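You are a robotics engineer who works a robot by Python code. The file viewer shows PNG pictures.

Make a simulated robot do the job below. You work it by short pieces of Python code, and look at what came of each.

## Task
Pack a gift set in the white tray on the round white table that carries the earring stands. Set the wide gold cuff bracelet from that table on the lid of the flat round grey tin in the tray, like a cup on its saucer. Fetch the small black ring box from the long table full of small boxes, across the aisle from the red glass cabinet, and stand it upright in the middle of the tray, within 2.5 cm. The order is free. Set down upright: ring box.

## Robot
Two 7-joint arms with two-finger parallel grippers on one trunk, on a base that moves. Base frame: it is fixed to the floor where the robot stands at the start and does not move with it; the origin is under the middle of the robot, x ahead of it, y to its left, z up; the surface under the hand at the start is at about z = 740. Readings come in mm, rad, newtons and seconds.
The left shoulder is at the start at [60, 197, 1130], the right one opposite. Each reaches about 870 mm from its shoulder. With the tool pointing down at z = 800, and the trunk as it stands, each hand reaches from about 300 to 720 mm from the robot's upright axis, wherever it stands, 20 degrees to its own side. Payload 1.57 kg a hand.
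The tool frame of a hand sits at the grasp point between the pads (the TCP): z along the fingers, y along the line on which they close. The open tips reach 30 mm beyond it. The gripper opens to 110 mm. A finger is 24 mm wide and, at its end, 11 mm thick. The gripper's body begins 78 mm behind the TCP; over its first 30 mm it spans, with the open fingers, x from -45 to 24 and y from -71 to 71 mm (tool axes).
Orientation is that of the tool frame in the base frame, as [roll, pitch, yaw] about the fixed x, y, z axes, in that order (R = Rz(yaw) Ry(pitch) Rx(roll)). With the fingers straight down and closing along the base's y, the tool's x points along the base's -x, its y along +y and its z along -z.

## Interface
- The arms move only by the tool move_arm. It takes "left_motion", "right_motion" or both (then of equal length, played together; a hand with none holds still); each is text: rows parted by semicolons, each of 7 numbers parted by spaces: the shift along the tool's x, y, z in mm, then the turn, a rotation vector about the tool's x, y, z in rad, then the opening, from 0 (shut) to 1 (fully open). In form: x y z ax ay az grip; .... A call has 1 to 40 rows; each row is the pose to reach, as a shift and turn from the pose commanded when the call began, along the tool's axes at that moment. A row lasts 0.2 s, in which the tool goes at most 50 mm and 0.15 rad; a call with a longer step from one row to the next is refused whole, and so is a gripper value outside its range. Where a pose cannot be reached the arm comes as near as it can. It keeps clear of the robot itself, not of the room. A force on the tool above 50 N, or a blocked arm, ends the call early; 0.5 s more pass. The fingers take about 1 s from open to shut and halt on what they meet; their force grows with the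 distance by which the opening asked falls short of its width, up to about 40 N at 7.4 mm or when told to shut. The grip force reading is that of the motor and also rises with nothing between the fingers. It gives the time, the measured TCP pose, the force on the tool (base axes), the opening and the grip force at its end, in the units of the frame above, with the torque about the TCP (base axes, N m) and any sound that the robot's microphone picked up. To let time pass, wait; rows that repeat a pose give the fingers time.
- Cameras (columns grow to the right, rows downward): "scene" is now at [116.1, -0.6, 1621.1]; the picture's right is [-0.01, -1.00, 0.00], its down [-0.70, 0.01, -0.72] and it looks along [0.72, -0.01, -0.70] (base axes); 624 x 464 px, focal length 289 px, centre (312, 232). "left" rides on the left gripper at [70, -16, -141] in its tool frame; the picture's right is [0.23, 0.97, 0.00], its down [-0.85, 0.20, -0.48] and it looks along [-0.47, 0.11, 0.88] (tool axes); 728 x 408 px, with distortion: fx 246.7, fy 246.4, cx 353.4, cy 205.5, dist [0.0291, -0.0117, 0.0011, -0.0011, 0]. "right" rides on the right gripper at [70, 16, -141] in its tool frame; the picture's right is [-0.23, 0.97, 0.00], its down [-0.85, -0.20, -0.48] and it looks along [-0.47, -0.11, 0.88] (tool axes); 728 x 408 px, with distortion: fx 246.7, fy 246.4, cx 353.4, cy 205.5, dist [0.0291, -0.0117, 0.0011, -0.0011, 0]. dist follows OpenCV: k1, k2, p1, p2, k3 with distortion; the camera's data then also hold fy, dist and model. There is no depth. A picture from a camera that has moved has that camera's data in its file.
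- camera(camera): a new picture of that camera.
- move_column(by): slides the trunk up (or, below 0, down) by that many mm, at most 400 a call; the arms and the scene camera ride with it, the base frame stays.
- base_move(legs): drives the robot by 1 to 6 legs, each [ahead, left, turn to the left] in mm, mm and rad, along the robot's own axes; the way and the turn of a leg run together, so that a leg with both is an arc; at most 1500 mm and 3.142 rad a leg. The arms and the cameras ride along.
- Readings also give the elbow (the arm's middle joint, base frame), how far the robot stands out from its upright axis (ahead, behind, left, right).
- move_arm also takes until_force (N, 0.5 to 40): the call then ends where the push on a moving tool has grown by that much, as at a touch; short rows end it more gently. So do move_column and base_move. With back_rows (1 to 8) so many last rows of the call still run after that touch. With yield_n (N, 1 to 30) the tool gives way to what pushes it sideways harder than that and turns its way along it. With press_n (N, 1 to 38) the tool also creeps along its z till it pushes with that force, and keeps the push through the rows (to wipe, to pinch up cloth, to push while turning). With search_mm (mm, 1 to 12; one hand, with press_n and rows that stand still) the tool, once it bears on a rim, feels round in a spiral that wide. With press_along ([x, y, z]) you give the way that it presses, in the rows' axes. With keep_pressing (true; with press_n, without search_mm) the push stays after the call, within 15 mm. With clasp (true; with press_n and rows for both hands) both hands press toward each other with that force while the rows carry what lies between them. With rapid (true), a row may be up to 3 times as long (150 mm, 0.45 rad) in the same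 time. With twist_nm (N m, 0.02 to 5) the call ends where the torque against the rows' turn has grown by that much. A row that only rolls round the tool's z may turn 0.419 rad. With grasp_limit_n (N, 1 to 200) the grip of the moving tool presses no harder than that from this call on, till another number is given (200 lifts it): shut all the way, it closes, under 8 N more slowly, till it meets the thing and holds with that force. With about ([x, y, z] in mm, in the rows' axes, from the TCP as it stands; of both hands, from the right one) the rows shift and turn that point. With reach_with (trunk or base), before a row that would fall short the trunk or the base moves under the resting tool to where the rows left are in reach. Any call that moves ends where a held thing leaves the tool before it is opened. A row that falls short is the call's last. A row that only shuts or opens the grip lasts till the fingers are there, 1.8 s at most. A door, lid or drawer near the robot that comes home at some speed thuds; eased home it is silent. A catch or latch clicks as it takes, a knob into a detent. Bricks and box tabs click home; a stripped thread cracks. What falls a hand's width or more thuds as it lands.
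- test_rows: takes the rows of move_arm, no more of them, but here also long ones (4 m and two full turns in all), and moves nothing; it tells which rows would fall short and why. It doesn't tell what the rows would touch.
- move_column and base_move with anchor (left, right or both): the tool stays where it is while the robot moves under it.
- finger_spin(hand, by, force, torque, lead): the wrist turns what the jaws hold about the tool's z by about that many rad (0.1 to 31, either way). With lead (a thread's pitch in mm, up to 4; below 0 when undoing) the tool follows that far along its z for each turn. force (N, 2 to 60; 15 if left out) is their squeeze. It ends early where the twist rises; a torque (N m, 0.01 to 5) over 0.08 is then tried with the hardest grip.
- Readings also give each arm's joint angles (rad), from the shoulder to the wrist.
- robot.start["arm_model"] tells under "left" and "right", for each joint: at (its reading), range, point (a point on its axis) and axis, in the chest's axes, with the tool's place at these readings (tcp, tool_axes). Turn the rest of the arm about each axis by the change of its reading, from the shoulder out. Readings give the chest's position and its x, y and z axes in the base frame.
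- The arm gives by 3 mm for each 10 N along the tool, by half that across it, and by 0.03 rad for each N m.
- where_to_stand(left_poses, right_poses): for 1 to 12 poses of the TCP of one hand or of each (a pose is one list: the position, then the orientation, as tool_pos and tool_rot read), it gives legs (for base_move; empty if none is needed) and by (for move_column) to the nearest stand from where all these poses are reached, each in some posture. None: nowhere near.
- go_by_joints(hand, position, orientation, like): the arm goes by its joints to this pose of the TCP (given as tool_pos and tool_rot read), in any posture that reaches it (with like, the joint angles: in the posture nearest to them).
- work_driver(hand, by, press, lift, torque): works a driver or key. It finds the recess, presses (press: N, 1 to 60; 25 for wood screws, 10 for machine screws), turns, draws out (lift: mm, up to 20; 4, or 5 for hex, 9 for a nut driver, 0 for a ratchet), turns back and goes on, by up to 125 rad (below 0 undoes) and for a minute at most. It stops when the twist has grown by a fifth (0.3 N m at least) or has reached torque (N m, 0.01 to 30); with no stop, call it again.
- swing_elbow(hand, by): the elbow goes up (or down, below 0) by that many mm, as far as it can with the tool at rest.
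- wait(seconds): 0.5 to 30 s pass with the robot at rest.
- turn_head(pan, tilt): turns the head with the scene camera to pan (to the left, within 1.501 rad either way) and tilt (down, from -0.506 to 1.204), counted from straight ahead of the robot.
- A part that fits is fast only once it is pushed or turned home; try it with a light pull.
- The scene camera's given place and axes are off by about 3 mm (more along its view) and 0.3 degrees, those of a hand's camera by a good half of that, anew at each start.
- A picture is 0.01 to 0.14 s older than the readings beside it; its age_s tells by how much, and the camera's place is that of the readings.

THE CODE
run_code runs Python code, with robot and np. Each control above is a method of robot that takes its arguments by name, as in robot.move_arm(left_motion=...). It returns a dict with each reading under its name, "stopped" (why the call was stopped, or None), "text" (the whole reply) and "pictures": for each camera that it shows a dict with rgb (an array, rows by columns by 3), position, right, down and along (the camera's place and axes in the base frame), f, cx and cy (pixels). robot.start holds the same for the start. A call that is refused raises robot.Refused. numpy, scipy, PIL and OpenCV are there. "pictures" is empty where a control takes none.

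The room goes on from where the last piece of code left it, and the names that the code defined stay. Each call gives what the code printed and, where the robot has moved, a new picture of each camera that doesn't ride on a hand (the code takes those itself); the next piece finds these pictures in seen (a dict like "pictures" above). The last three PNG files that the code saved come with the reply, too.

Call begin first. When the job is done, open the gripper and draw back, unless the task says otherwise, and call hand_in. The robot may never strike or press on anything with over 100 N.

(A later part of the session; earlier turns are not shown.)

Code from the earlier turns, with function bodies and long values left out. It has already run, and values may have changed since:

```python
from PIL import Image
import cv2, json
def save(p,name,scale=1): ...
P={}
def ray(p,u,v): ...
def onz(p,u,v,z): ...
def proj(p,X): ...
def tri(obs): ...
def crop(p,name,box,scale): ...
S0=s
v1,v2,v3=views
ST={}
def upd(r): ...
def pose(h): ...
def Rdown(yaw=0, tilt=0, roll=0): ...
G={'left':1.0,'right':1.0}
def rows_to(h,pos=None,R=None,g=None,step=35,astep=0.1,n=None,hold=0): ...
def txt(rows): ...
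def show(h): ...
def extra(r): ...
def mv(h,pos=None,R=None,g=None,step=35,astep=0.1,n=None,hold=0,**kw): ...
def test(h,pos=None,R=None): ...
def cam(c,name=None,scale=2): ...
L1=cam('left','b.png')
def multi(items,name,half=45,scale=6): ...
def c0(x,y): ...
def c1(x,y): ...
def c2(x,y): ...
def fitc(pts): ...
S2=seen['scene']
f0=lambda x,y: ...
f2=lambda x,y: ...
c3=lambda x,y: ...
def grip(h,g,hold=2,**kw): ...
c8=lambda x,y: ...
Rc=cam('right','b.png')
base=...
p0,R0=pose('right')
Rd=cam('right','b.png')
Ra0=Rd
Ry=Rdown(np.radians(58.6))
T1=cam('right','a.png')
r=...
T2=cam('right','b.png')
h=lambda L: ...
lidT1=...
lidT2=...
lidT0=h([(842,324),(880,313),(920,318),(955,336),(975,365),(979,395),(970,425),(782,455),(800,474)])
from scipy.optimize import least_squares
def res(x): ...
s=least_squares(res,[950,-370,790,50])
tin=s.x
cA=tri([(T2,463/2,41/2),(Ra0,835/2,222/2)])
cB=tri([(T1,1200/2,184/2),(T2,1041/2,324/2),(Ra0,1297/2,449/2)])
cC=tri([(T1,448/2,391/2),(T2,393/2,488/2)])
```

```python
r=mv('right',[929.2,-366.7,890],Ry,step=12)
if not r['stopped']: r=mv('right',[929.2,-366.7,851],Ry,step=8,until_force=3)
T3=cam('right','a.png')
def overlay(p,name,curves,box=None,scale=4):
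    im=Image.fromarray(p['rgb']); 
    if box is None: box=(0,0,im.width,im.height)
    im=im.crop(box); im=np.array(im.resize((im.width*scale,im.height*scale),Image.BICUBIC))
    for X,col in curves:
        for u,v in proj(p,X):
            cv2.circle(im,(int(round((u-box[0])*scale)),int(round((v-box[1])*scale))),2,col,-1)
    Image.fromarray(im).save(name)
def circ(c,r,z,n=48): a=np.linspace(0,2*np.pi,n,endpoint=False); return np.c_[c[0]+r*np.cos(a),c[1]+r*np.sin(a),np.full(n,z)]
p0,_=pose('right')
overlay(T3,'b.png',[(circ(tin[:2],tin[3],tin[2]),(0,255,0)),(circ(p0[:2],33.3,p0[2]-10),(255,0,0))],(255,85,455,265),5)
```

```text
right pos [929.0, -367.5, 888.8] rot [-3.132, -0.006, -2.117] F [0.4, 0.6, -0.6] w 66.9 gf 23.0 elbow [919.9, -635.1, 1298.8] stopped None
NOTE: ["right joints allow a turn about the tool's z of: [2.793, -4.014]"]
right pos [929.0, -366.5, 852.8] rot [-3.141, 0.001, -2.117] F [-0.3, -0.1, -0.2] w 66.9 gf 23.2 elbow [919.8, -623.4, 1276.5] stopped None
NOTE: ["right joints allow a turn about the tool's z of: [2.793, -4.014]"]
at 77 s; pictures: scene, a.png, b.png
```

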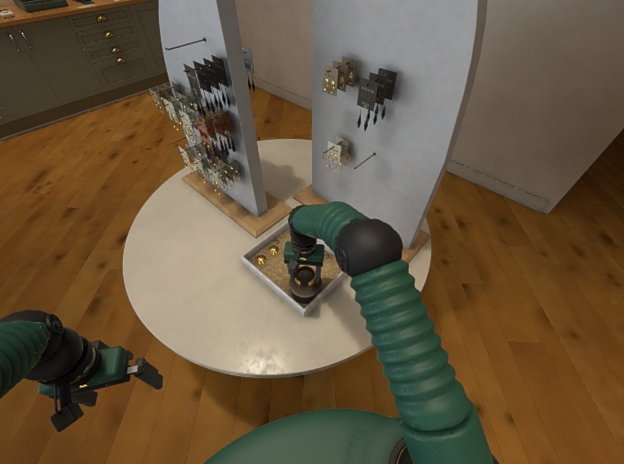

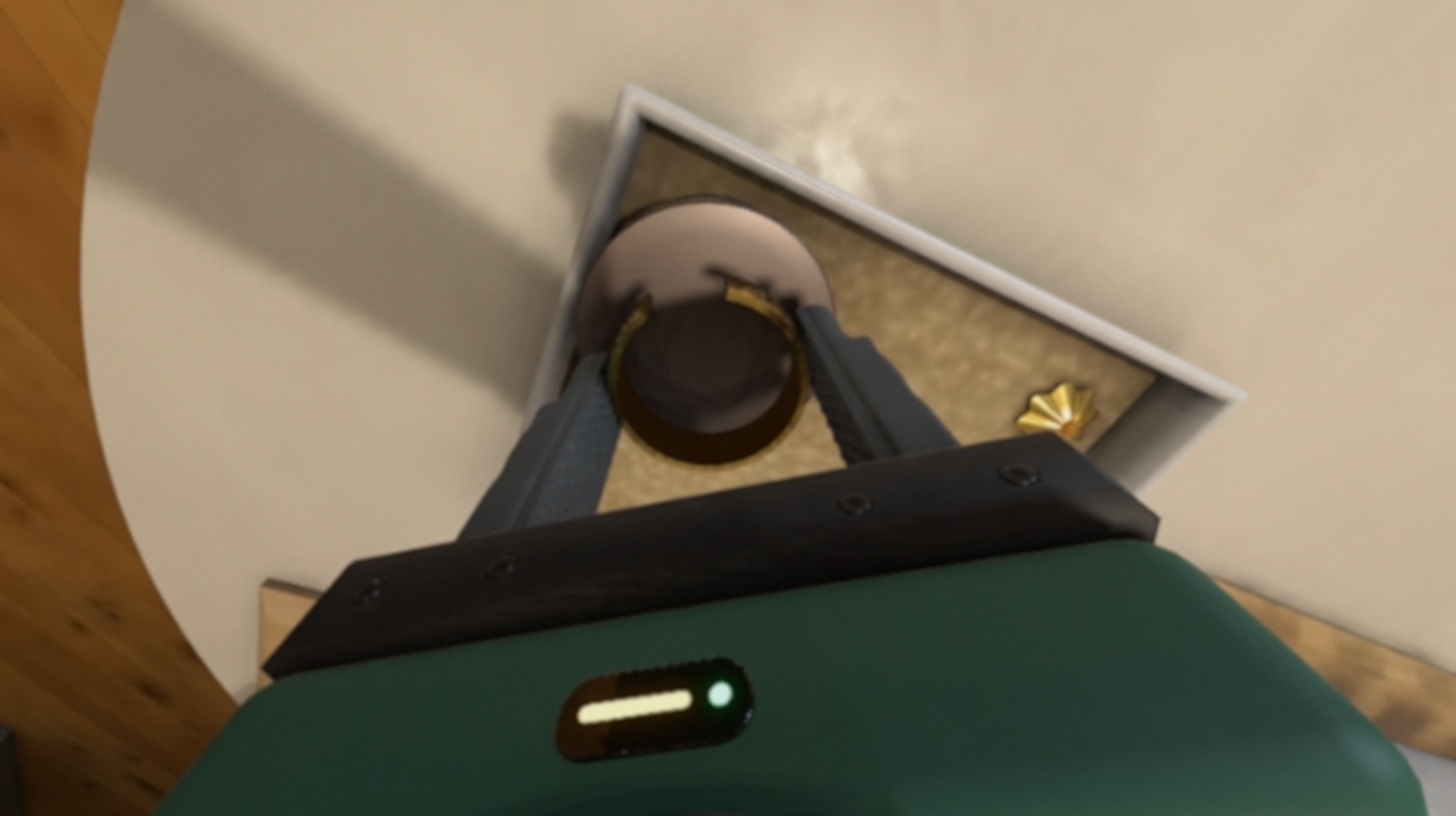

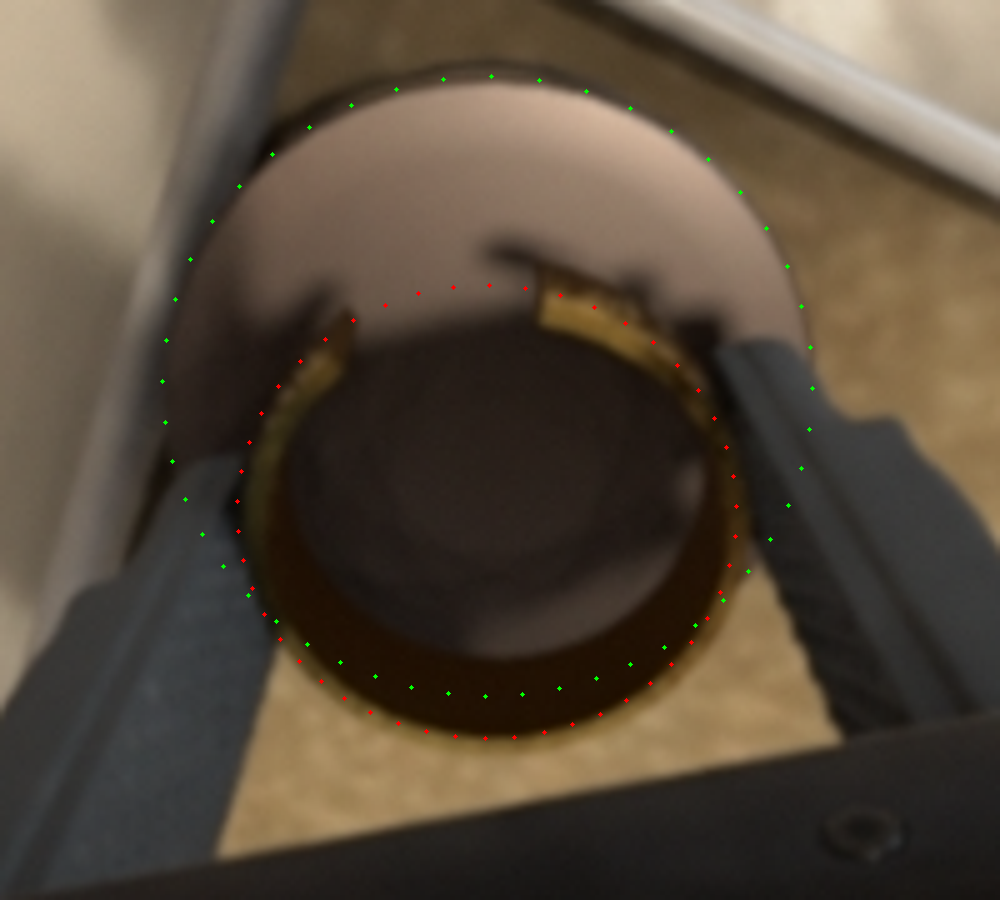

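```python
r=mv('right',[929.2,-366.7,824],Ry,step=1.5,until_force=3)
upd(robot.wait(seconds=1)); print(ST['right_mean force'],ST['right_tool_pos'])
T4=cam('right')
box=(275,95,435,255)
ims=[np.array(Image.fromarray(p['rgb']).crop(box).resize((560,560),Image.BICUBIC)) for p in (Rc,T3,T4)]
Image.fromarray(np.hstack(ims)).save('a.png')
```

```text
right pos [929.7, -366.6, 831.5] rot [3.134, -0.002, -2.125] F [0.6, -0.3, -0.5] w 66.9 gf 23.1 elbow [925.5, -620.5, 1268.2] stopped stopped in row 17 (right hand): the force on the tool changed by as much as was asked; the commanded pose now lies on the row's line, as far along as the tool got
NOTE: ["right joints allow a turn about the tool's z of: [2.793, -4.014]", "stopped in row 17 (right hand): the force on the tool changed by as much as was asked; the commanded pose now lies on the row's line, as far along as the tool got"]
[-0.1, 0.26, -0.3] [929.7, -366.5, 831.7]
at 82 s; pictures: scene, a.png
```

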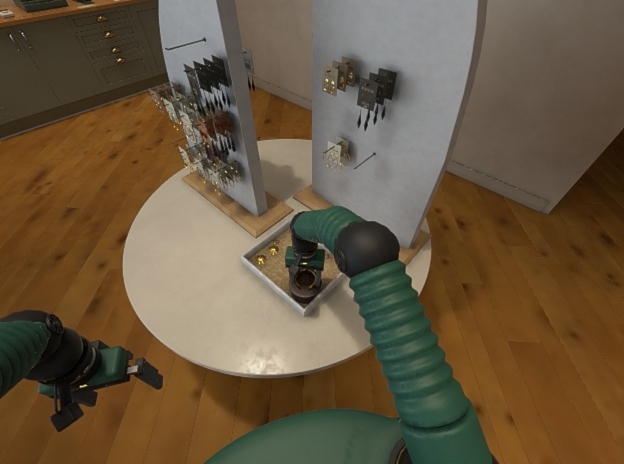

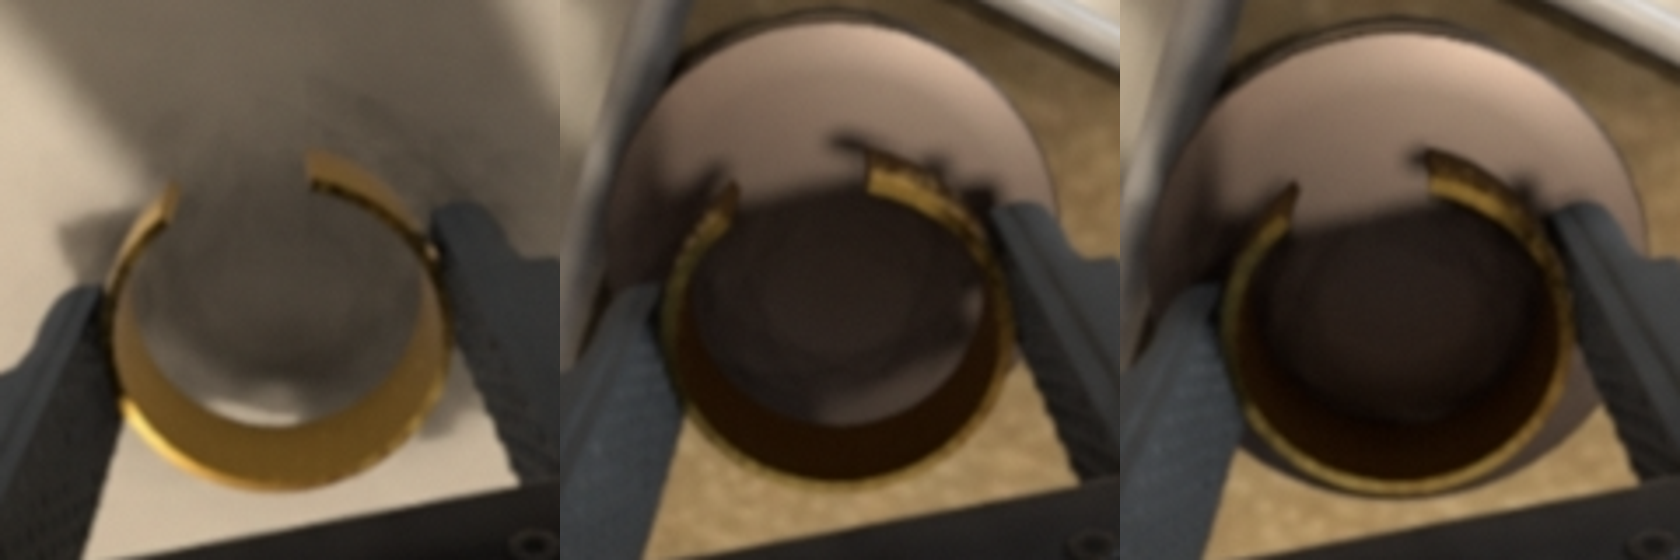

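```python
r=upd(robot.move_arm(right_motion=txt([[0,0,0.5,0,0,0,0],[0,0,1.0,0,0,0,0],[0,0,1.0,0,0,0,0],[0,0,1.0,0,0,0,0],[0,0,1.0,0,0,0,0]]))); show('right'); print(ST['right_mean force'])
G['right']=0.82
r=upd(robot.move_arm(right_motion=txt([[0,0,0,0,0,0,g] for g in (0.66,0.72,0.82,0.82)]))); show('right'); extra(r)
T5=cam('right','a.png')
```

```text
right pos [929.5, -366.7, 831.3] rot [3.137, -0.001, -2.126] F [1.2, -0.5, 3.1] w 66.9 gf 23.2 elbow [923.2, -613.7, 1265.6] stopped None
[0.81, -0.23, 2.57]
right pos [928.6, -366.2, 829.0] rot [3.133, 0.004, -2.124] F [0.2, -0.1, -0.1] w 90.1 gf 0.1 elbow [922.9, -615.5, 1264.4] stopped None
NOTE: ["right joints allow a turn about the tool's z of: [2.793, -4.014]"]
at 85 s; pictures: scene, a.png
```

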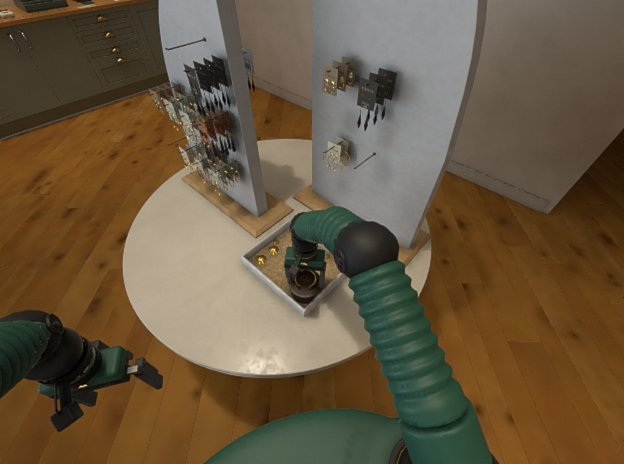

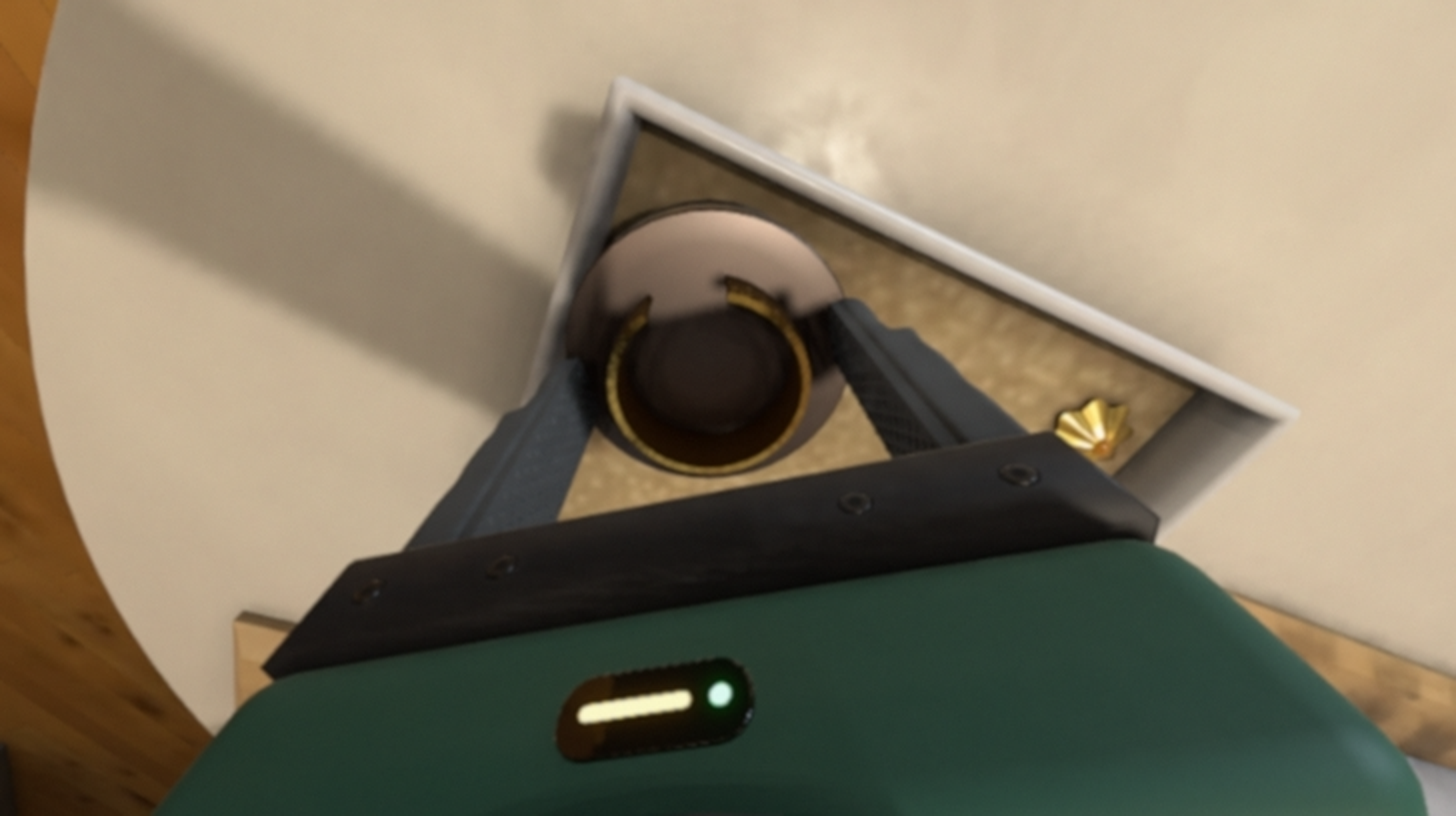

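```python
p0,R0=pose('right')
mv('right',[p0[0],p0[1],880],None,step=10)
mv('right',[960,-290,960],Ry,g=1.0,step=25)
T6=cam('right','a.png')
mv('right',[870,-560,1000],Rdown(1.372),step=35)
robot.turn_head(pan=-0.1,tilt=0.9)
S5=cam('scene')
multi([(S5,[943,-261,780])],'b.png',half=70,scale=7)
```

```text
right pos [929.7, -366.1, 881.1] rot [3.132, 0.004, -2.125] F [-0.2, 0.2, 0.0] w 90.1 gf 0.1 elbow [922.5, -632.1, 1293.6] stopped None
NOTE: ["right joints allow a turn about the tool's z of: [2.793, -4.014]"]
right pos [958.3, -290.3, 958.5] rot [-3.138, 0.001, -2.115] F [-0.3, -0.3, -1.1] w 109.8 gf 0.0 elbow [934.0, -600.0, 1227.8] stopped None
NOTE: ["right joints allow a turn about the tool's z of: [2.618, -3.665]"]
right pos [871.9, -556.3, 1000.0] rot [3.138, -0.003, -1.776] F [0.5, 0.4, 0.1] w 109.8 gf 0.1 elbow [902.9, -808.9, 1429.1] stopped None
NOTE: ["right joints allow a turn about the tool's z of: [2.793, -3.491]"]
(np.int64(255), np.int64(176), np.int64(395), np.int64(316))
at 92 s; pictures: scene, a.png, b.png
```

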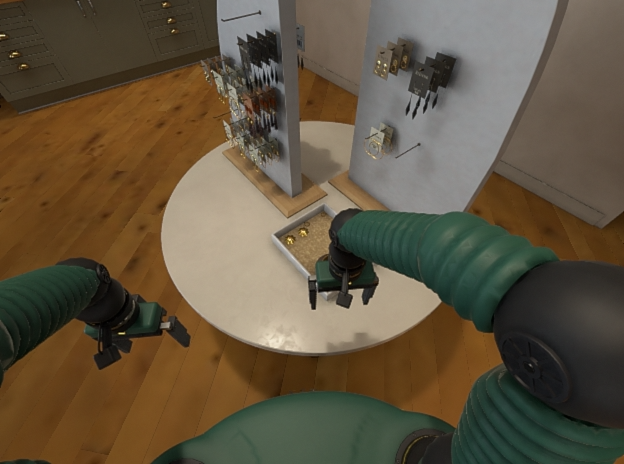

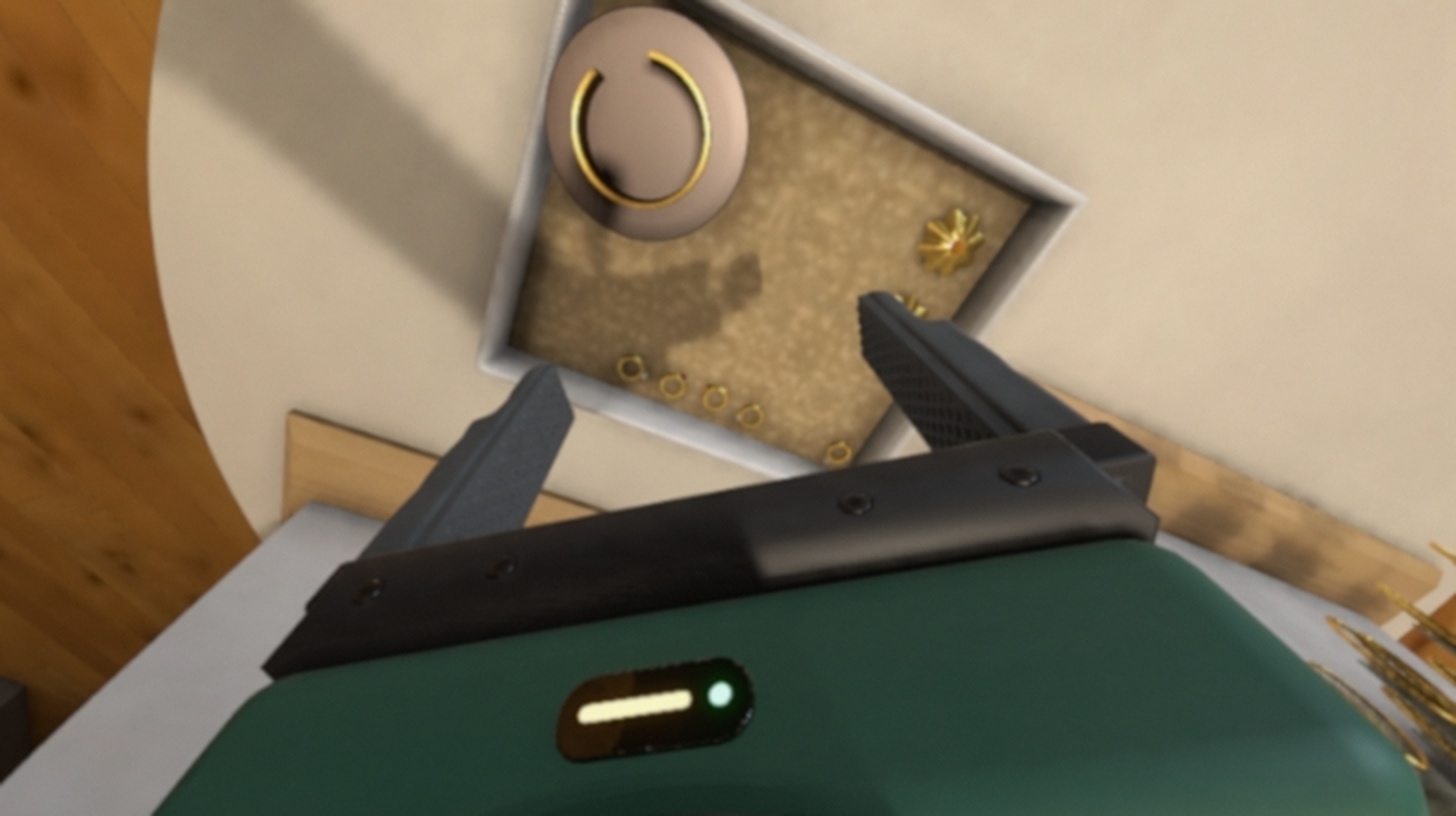

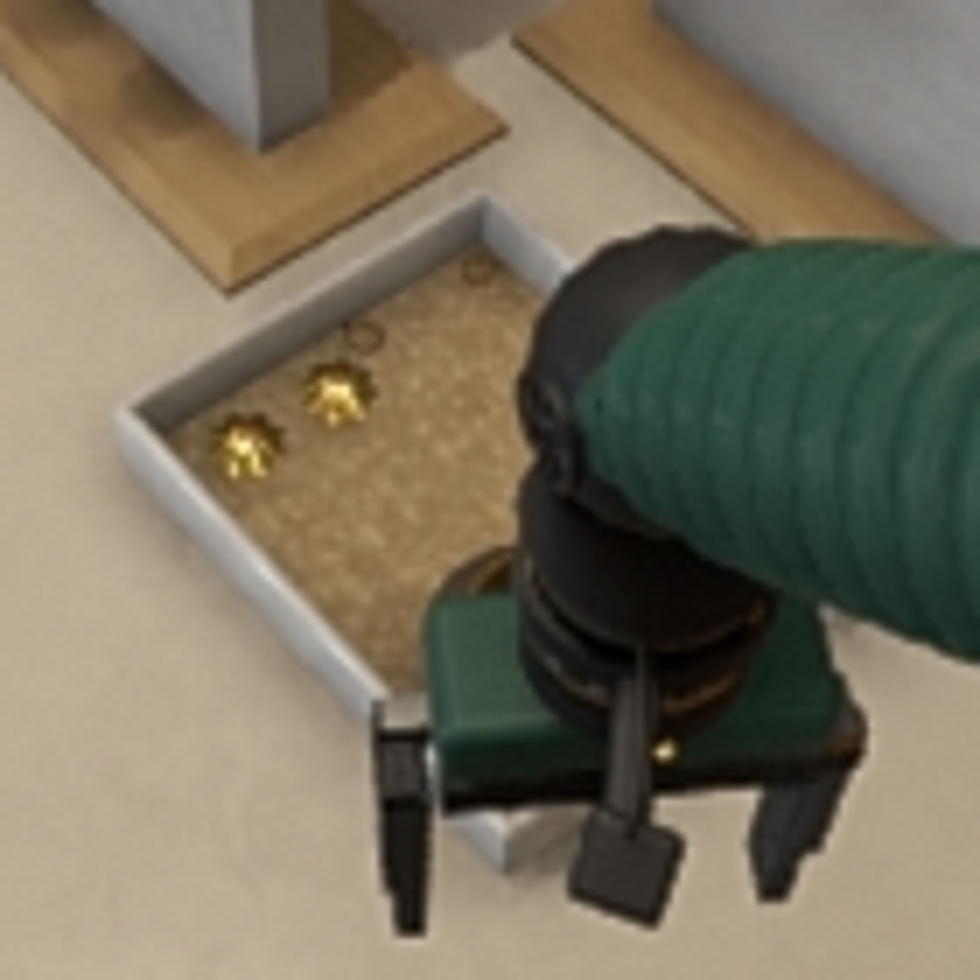

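```python
HOME=list(ST['robot x, y, heading'])
base([[-320,0,0]])
hd=ST['robot x, y, heading'][2]
base([[0,0,np.radians(-50)-hd]])
upd(robot.turn_head(pan=0,tilt=0.6))
S6=cam('scene','a.png')
print(ST['stands out'])
```

```text
base [637.6, -1230.7, 1.371] None
base [634.5, -1226.2, -0.834] None
[439.0, 314.0, 371.0, 291.0]
at 101 s; pictures: scene, a.png
```

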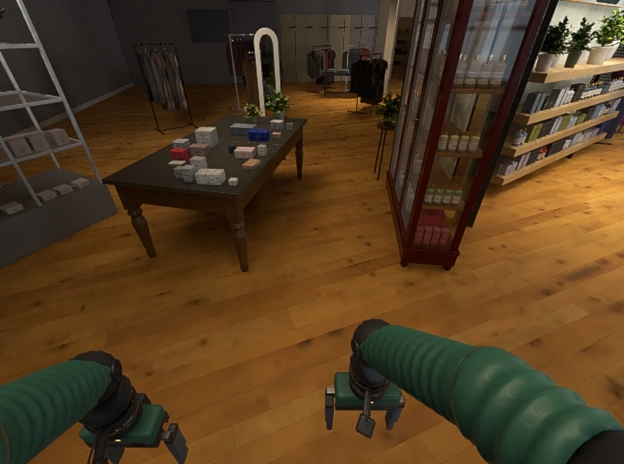

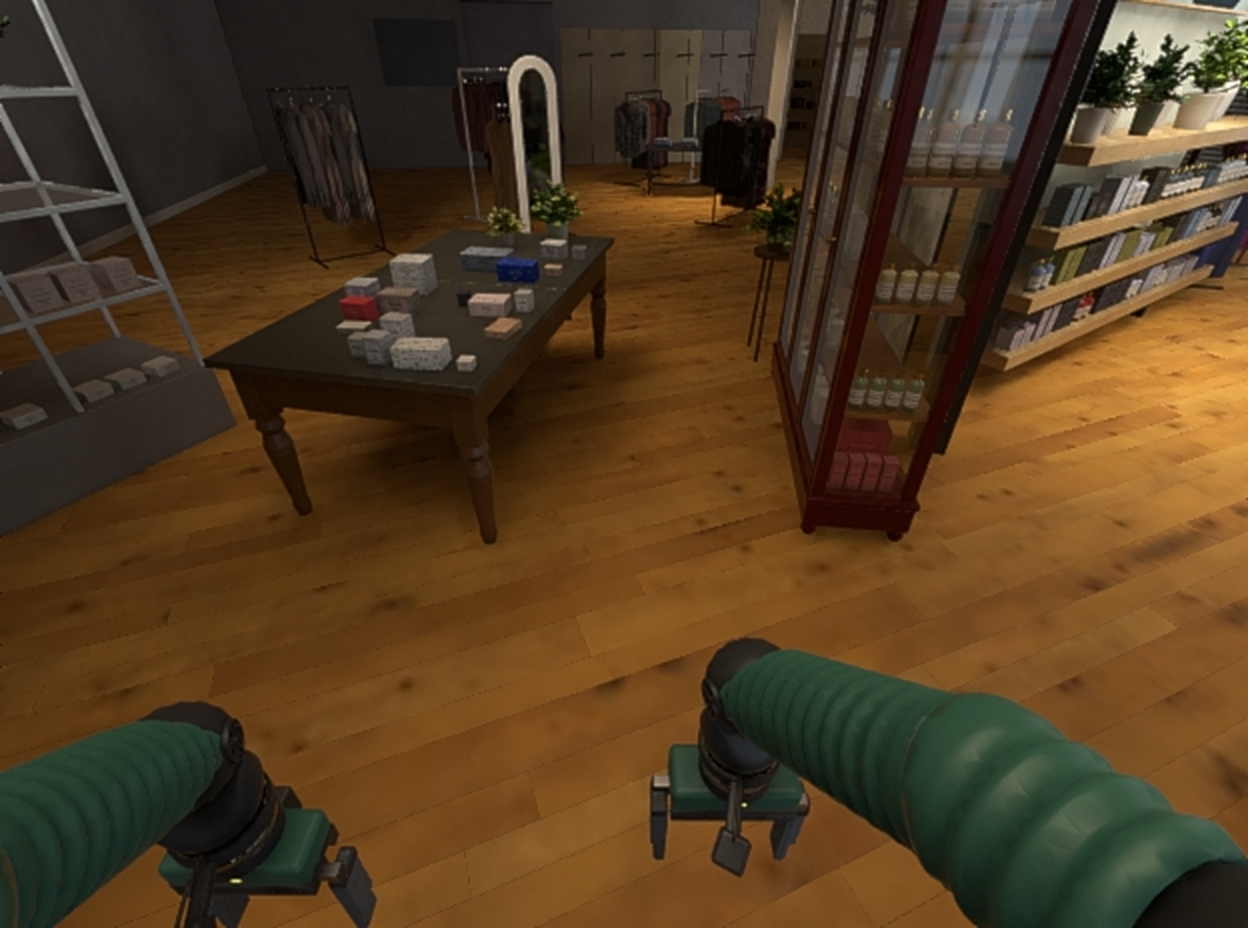

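```python
for n,uv in dict(legNR=(489,541),legFR=(599,357),legNL=(304,513),cabL=(808,533),cabFar=(775,380)).items(): print(n,onz(S6,uv[0]/2,uv[1]/2,0))
print('corner',tri([(v1,340,183.5),(S6,238,195)]),tri([(v1,256.5,174.5),(S6,102,181)]),tri([(v1,372.5,150),(S6,307,119)]))
print('box',tri([(v1,328.3,163),(S6,232,149.5)]))
def goto(x,y,hdg=None,**kw):
    bx,by,bh=ST['robot x, y, heading']
    dh=0 if hdg is None else (hdg-bh+np.pi)%(2*np.pi)-np.pi
    d=np.array([x-bx,y-by]); c,s=np.cos(bh),np.sin(bh); dl=np.array([c*d[0]+s*d[1],-s*d[0]+c*d[1]])
    if abs(dh)>1e-4:
        V=np.array([[np.sin(dh),-(1-np.cos(dh))],[1-np.cos(dh),np.sin(dh)]])/dh
        dl=np.linalg.solve(V,dl)
    n=int(np.ceil(np.linalg.norm(dl)/1450)) or 1
    return base([[float(dl[0]/n),float(dl[1]/n),float(dh/n)]]*n,**kw)
goto(1560,-2330,np.radians(-55))
upd(robot.turn_head(pan=0.45,tilt=0.6))
S7=cam('scene','a.png')
```

```text
legNR [ 2352.6 -2282.9     0. ]
legFR [ 3313.9 -3929.      0. ]
legNL [ 3111.6 -1842.6     0. ]
cabL [ 1388.1 -3226.9     0. ]
cabFar [ 2241.1 -4426.9     0. ]
corner (array([ 2258.5, -2273.4,   745.8]), [6.4, 6.4]) (array([ 3104.3, -1723.9,   770.4]), [2.0, 2.0]) (array([ 3222. , -3990.3,   784.1]), [1.6, 1.6])
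box (array([ 2898.3, -2687.6,   805.7]), [2.1, 2.1])
base [1535.2, -2311.5, -0.967] None
at 109 s; pictures: scene, a.png
```

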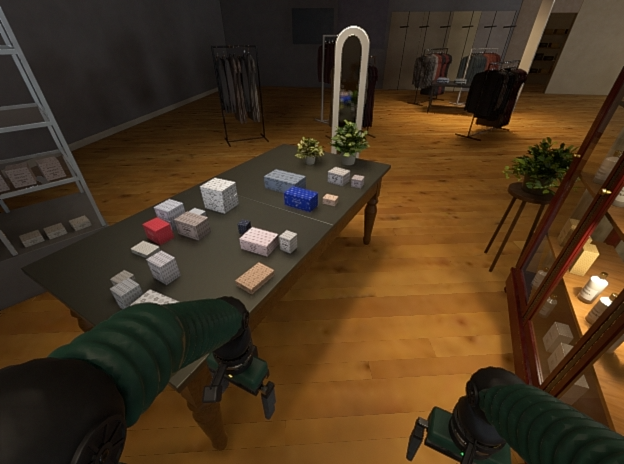

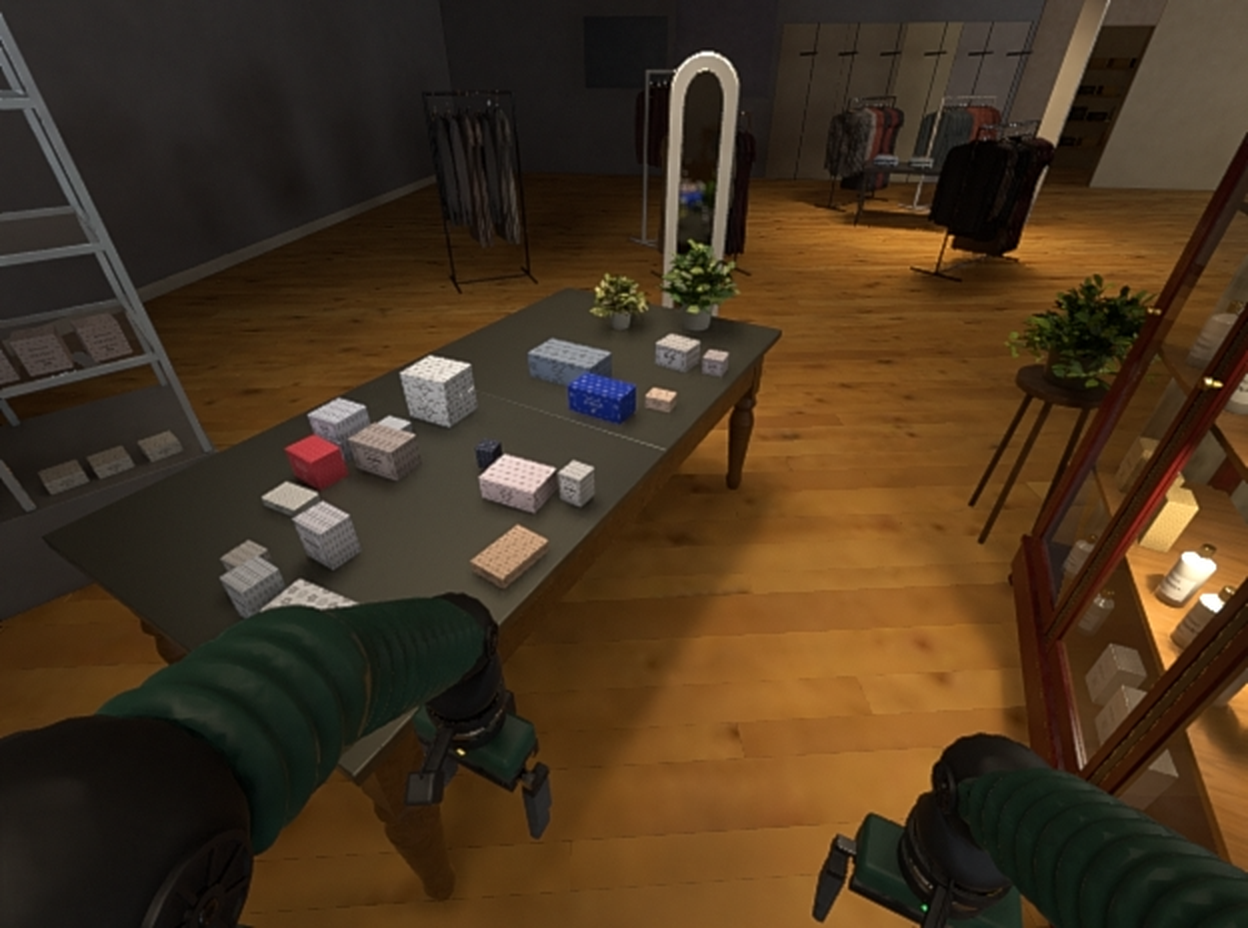

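```python
print('box',tri([(v1,328.3,163),(S6,232,149.5),(S7,244.5,227)]))
cN=tri([(v1,340,183.5),(S6,238,195),(S7,178,389)]);cF=tri([(v1,372.5,150),(S6,307,119),(S7,391,165.5)]);cL=tri([(v1,256.5,174.5),(S6,102,181),(S7,22,269)])
print(cN,cF,cL)
print('cab',onz(S7,1012/2,585/2,0))
crop(S7,'a.png',(100,150,380,330),5)
```

```text
box (array([ 2903.6, -2692.9,   802.9]), [3.2, 1.7, 2.4])
(array([ 2225.4, -2249.6,   759. ]), [11.7, 6.4, 7.1]) (array([ 3210.4, -3980.2,   786.1]), [4.2, 0.7, 4.8]) (array([ 3116.6, -1728.7,   766.4]), [2.7, 3.4, 1.2])
cab [ 2260.3 -4443.8     0. ]
at 109 s; pictures: a.png
```

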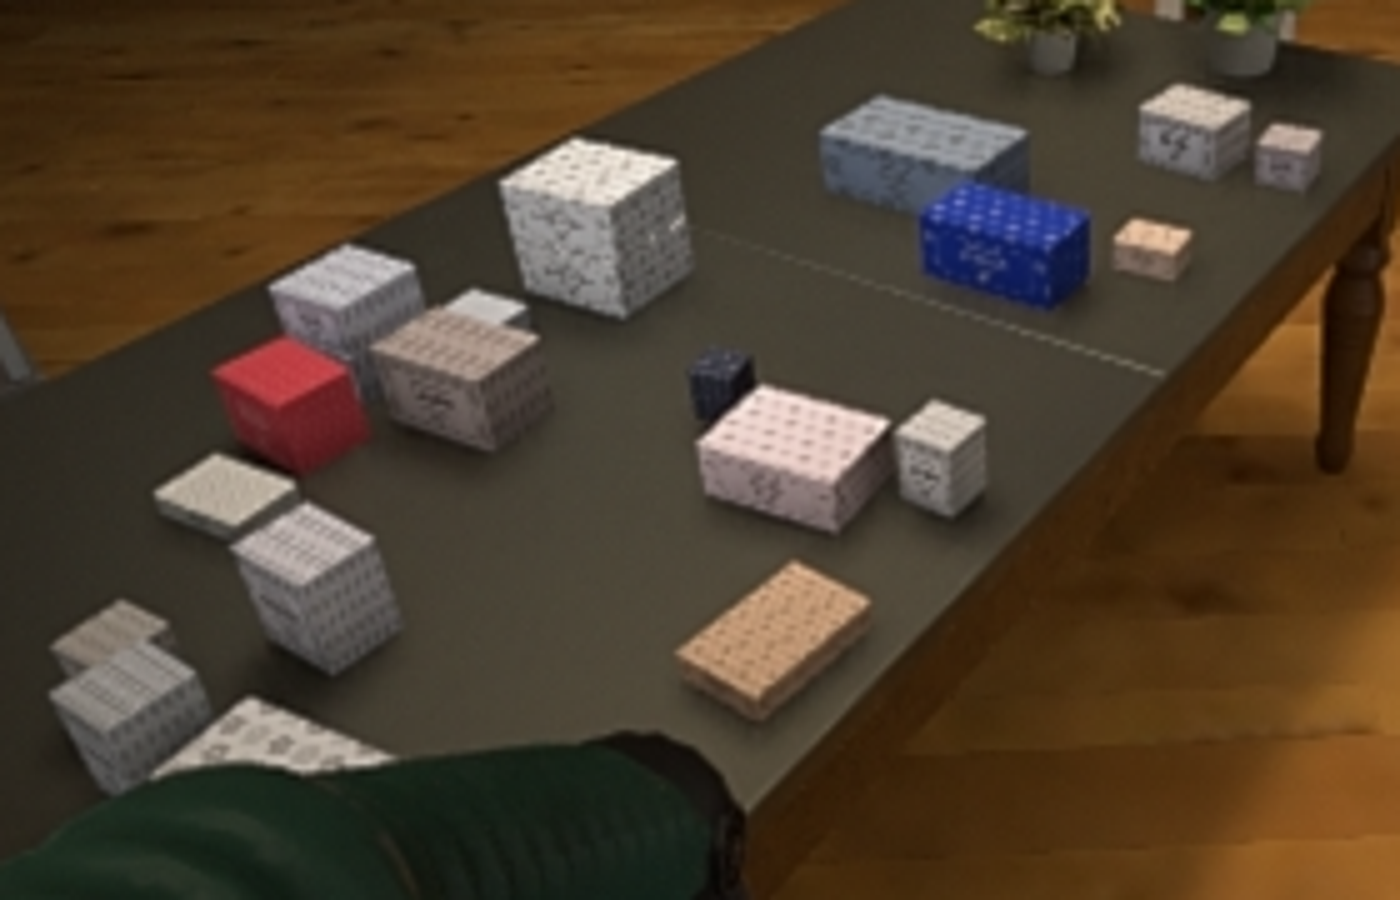

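```python
E0=np.array([2225,-2250.]); ea=np.array([0.497,-0.868]); ei=np.array([0.868,0.497])
for z in (300,450,600,760): print(z,onz(L1,275,46,z),onz(P['right'],385,19,z))
q=E0+560*ea-570*ei
goto(q[0],q[1],np.radians(-55))
base([[0,0,np.radians(30)-ST['robot x, y, heading'][2]]])
upd(robot.turn_head(pan=0,tilt=0.75))
S8=cam('scene','a.png')
```

```text
300 [253.   54.5 300. ] [250.8 -51.3 300. ]
450 [254.5  95.5 450. ] [268.5 -71.4 450. ]
600 [256.  136.6 600. ] [286.3 -91.5 600. ]
760 [257.6 180.4 760. ] [ 305.2 -112.9  760. ]
base [2006.6, -3020.6, -0.964] None
base [2005.9, -3019.4, 0.525] None
at 119 s; pictures: scene, a.png
```

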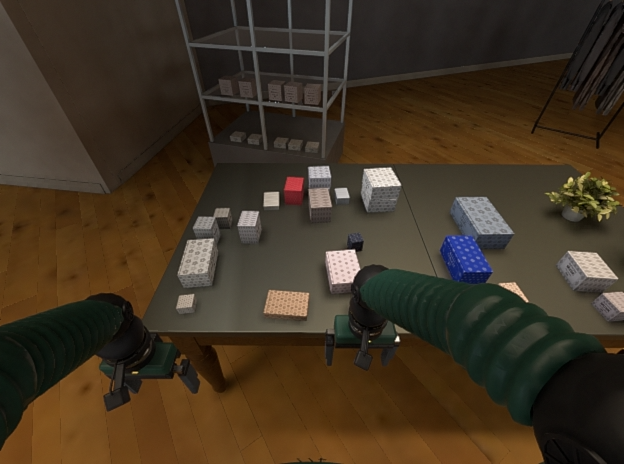

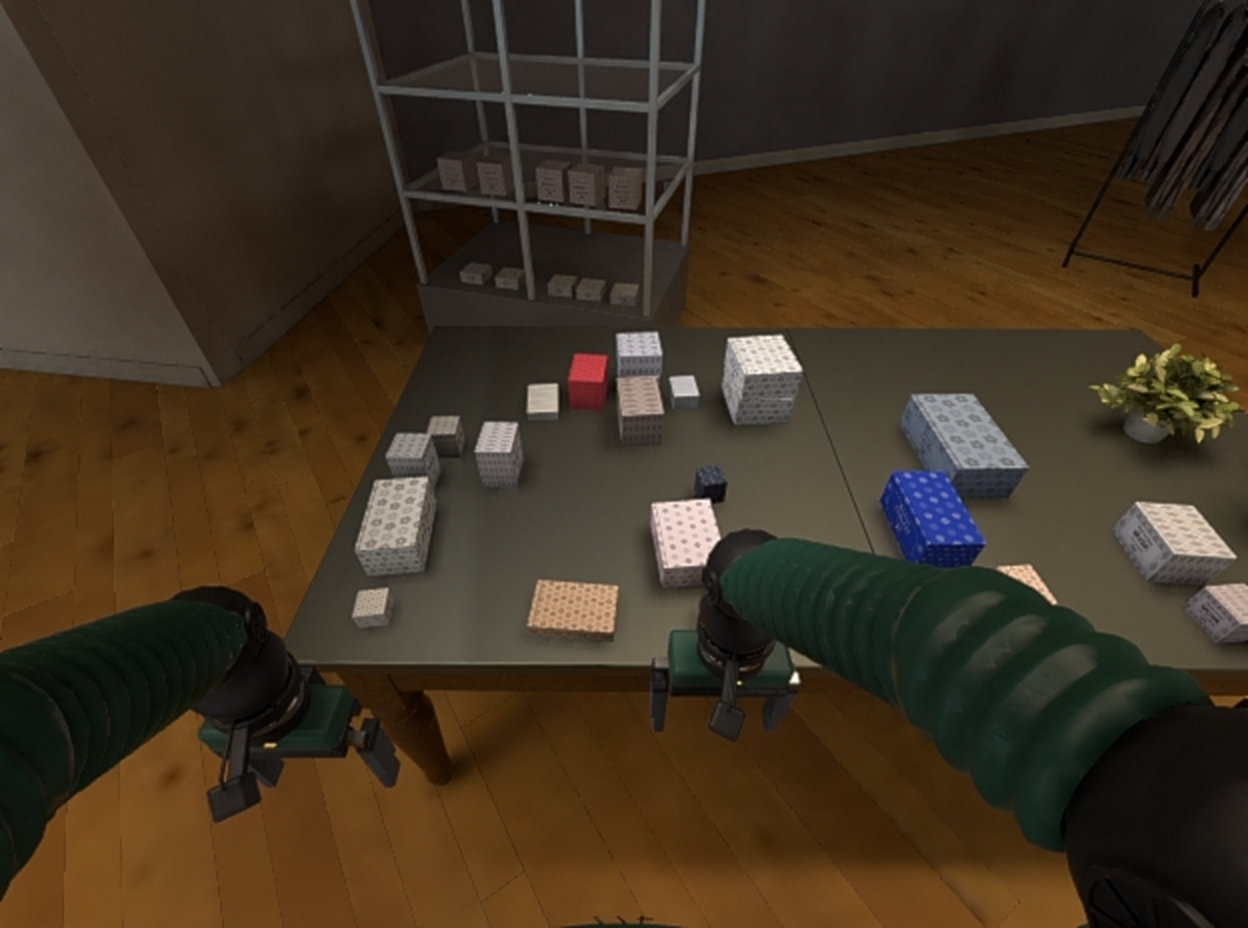

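```python
def rob(p):
    bx,by,bh=ST['robot x, y, heading']; c,s=np.cos(bh),np.sin(bh)
    return np.array([bx+c*p[0]-s*p[1],by+s*p[0]+c*p[1],p[2]])
def torob(X):
    bx,by,bh=ST['robot x, y, heading']; c,s=np.cos(bh),np.sin(bh); d=np.array(X,float)-[bx,by,0]
    return np.array([c*d[0]+s*d[1],-s*d[0]+c*d[1],d[2]])
hd=ST['robot x, y, heading'][2]
Rl=Rdown(hd,np.radians(-25))
test('left',rob([280,320,1000]),Rl)
mv('left',rob([280,320,1000]),Rl,step=25)
L2=cam('left')
overlay(L2,'a.png',[(np.array([rob([x,0,z]) for z in range(100,1000,50)]),c) for x,c in((200,(0,255,0)),(250,(255,255,0)),(300,(255,0,0)))]+[(np.array([rob([x,0,750]) for x in range(100,400,10)]),(0,255,255))],None,2)
print('box',torob(onz(S8,355,238,820)),'edge',[torob(onz(S8,u/2,v/2,765)) for u,v in((330,660),(620,663),(1200,668))])
```

```text
every row is in reach
left pos [2090.1, -2599.3, 1000.6] rot [-3.141, -0.433, -2.618] F [-0.2, 0.0, 0.4] w 109.8 gf 0.1 elbow [2032.2, -2745.4, 1420.9] stopped None
NOTE: ["left joints allow a turn about the tool's z of: [2.793, -3.665]"]
box [ 941.3 -165.2  820. ] edge [array([573.3, 471.9, 765. ]), array([571.1,   9.9, 765. ]), array([ 568.6, -905. ,  765. ])]
at 121 s; pictures: scene, a.png
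```

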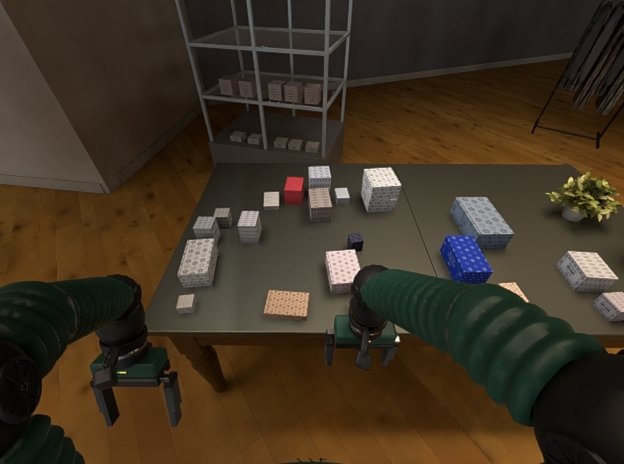

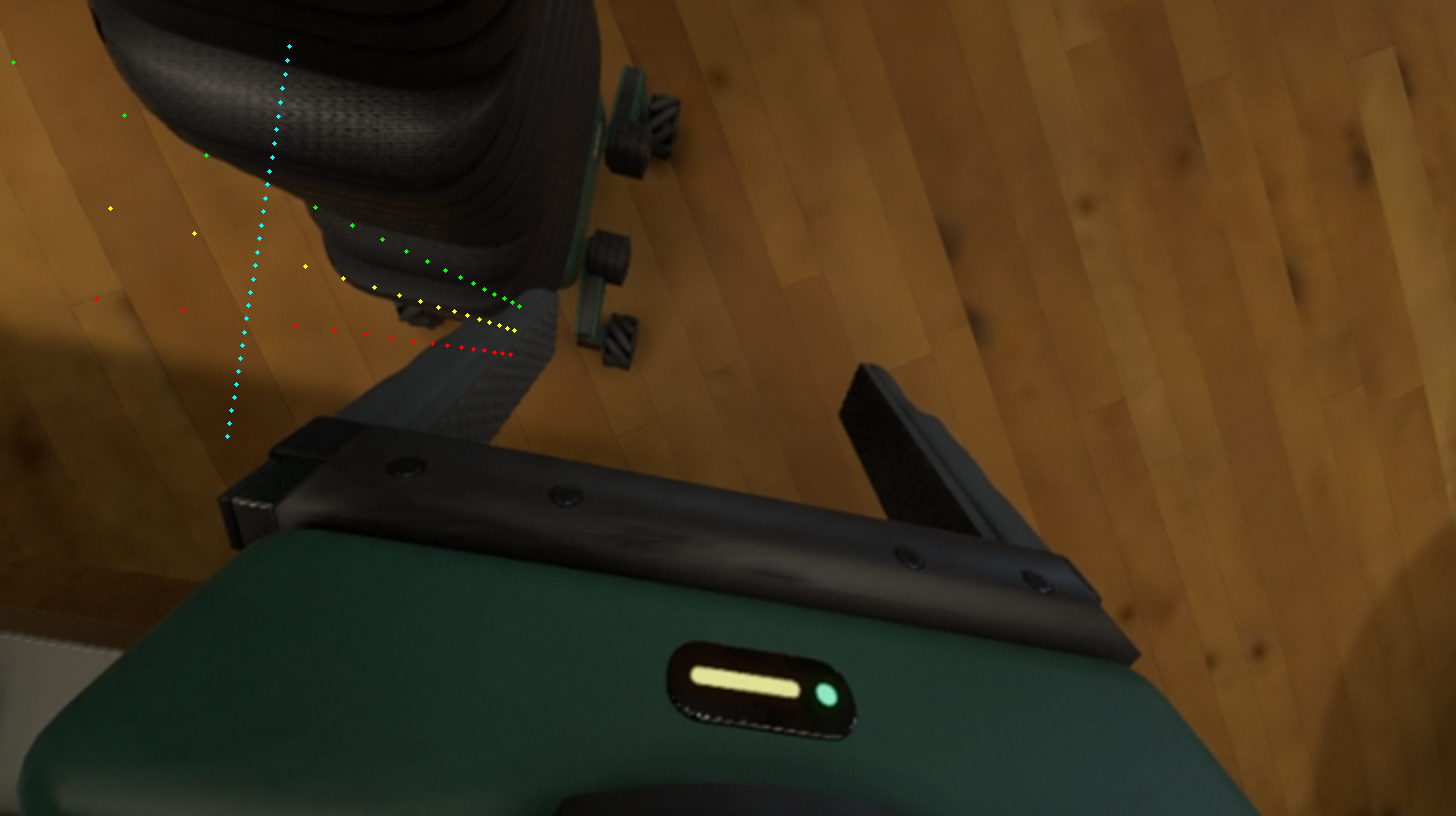

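```python
mv('left',rob([300,320,1020]),Rdown(hd),step=25)
base([[275,15,0]])
hd=ST['robot x, y, heading'][2]
B=onz(S8,355,238,820); print(torob(B))
bq=torob(B)
test('right',[B[0],B[1],820],Rdown(hd))
mv('right',rob([bq[0]-70,bq[1],950]),Rdown(hd),step=25)
B1=cam('right','a.png')
upd(robot.turn_head(pan=-0.15,tilt=0.95))
```

```text
left pos [2102.8, -2595.6, 1018.2] rot [3.14, -0.004, -2.614] F [0.7, 0.1, 0.5] w 109.8 gf 0.1 elbow [1959.5, -2809.0, 1441.1] stopped None
NOTE: ["left joints allow a turn about the tool's z of: [2.618, -3.491]"]
base [2242.1, -2865.3, 0.526] None
[ 659.4 -180.8  820. ]
every row is in reach
right pos [2841.8, -2725.4, 947.6] rot [3.14, -0.001, -2.612] F [-0.2, -0.5, 0.2] w 109.8 gf 0.0 elbow [2605.7, -2884.7, 1320.2] stopped None
NOTE: ["right joints allow a turn about the tool's z of: [3.316, -3.491]"]
at 129 s; pictures: scene, a.png
```

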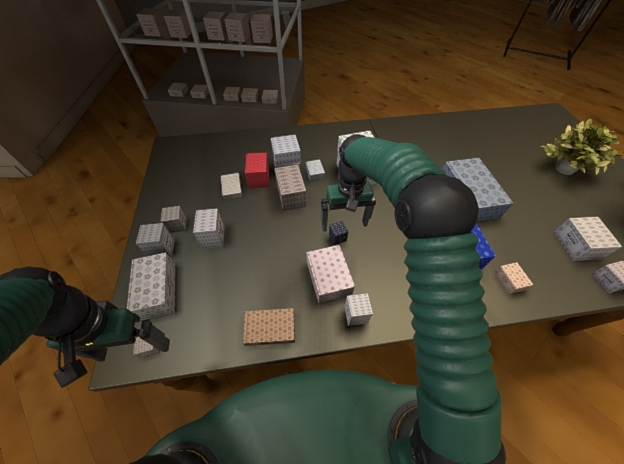

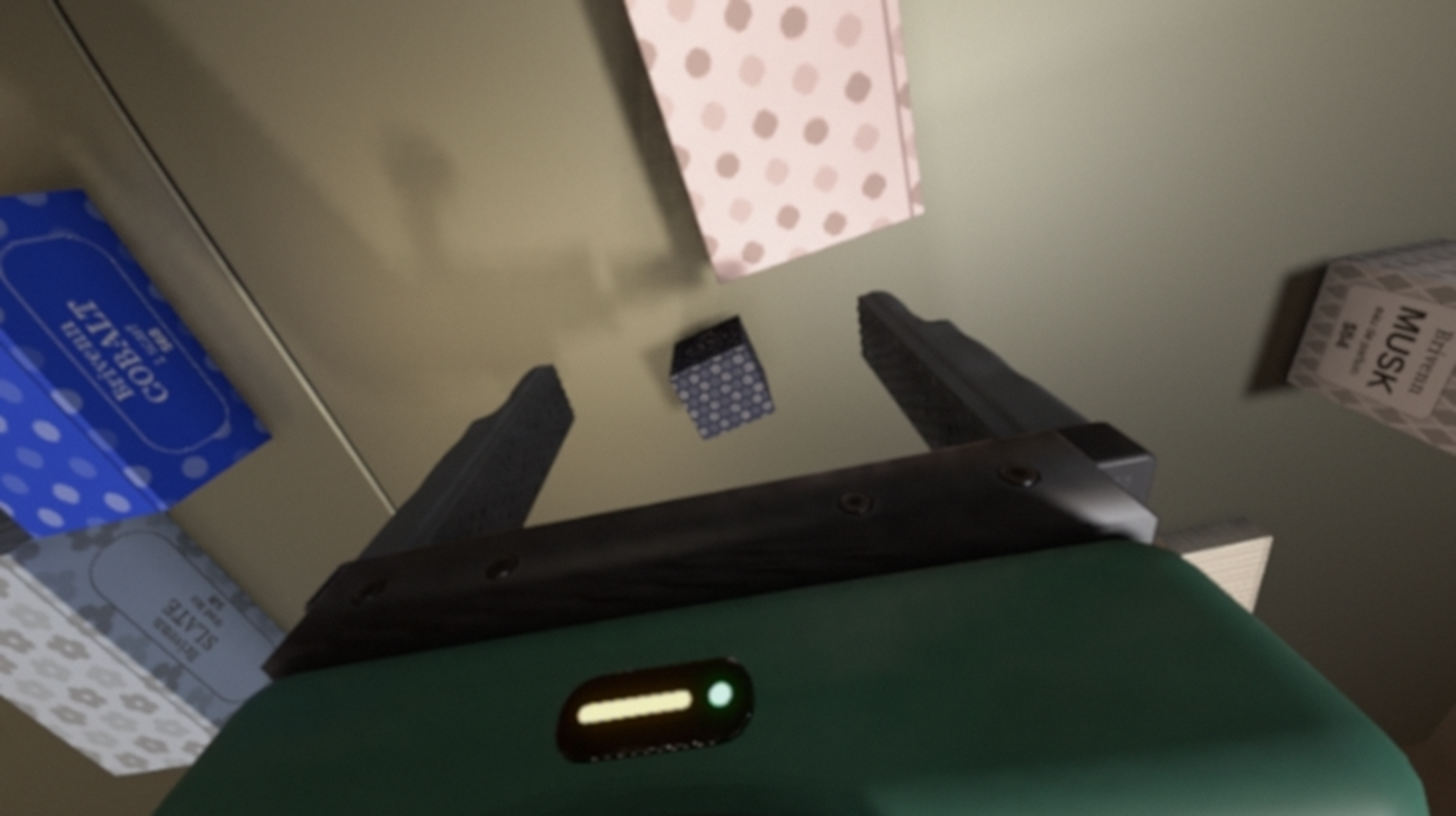

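```python
mv('right',rob([bq[0]-30,bq[1]-90,930]),Rdown(hd),step=25)
B2=cam('right')
mv('right',rob([bq[0]-30,bq[1]+70,930]),Rdown(hd),step=25)
B3=cam('right','b.png')
multi([(p,[B[0],B[1],805]) for p in (B1,B2,B3)],'a.png',half=50,scale=6)
```

```text
right pos [2922.3, -2785.0, 929.9] rot [-3.14, -0.003, -2.619] F [-0.2, 0.2, 0.6] w 109.8 gf 0.1 elbow [2649.8, -2903.9, 1272.4] stopped None
NOTE: ["right joints allow a turn about the tool's z of: [3.491, -3.142]"]
right pos [2844.8, -2644.8, 932.9] rot [-3.139, -0.001, -2.618] F [0.2, 0.4, 0.5] w 109.8 gf 0.1 elbow [2609.9, -2834.5, 1271.5] stopped None
NOTE: ["right joints allow a turn about the tool's z of: [3.142, -3.491]"]
(np.int64(315), np.int64(145), np.int64(415), np.int64(245))
(np.int64(391), np.int64(104), np.int64(491), np.int64(204))
(np.int64(252), np.int64(133), np.int64(352), np.int64(233))
at 133 s; pictures: scene, b.png, a.png
```

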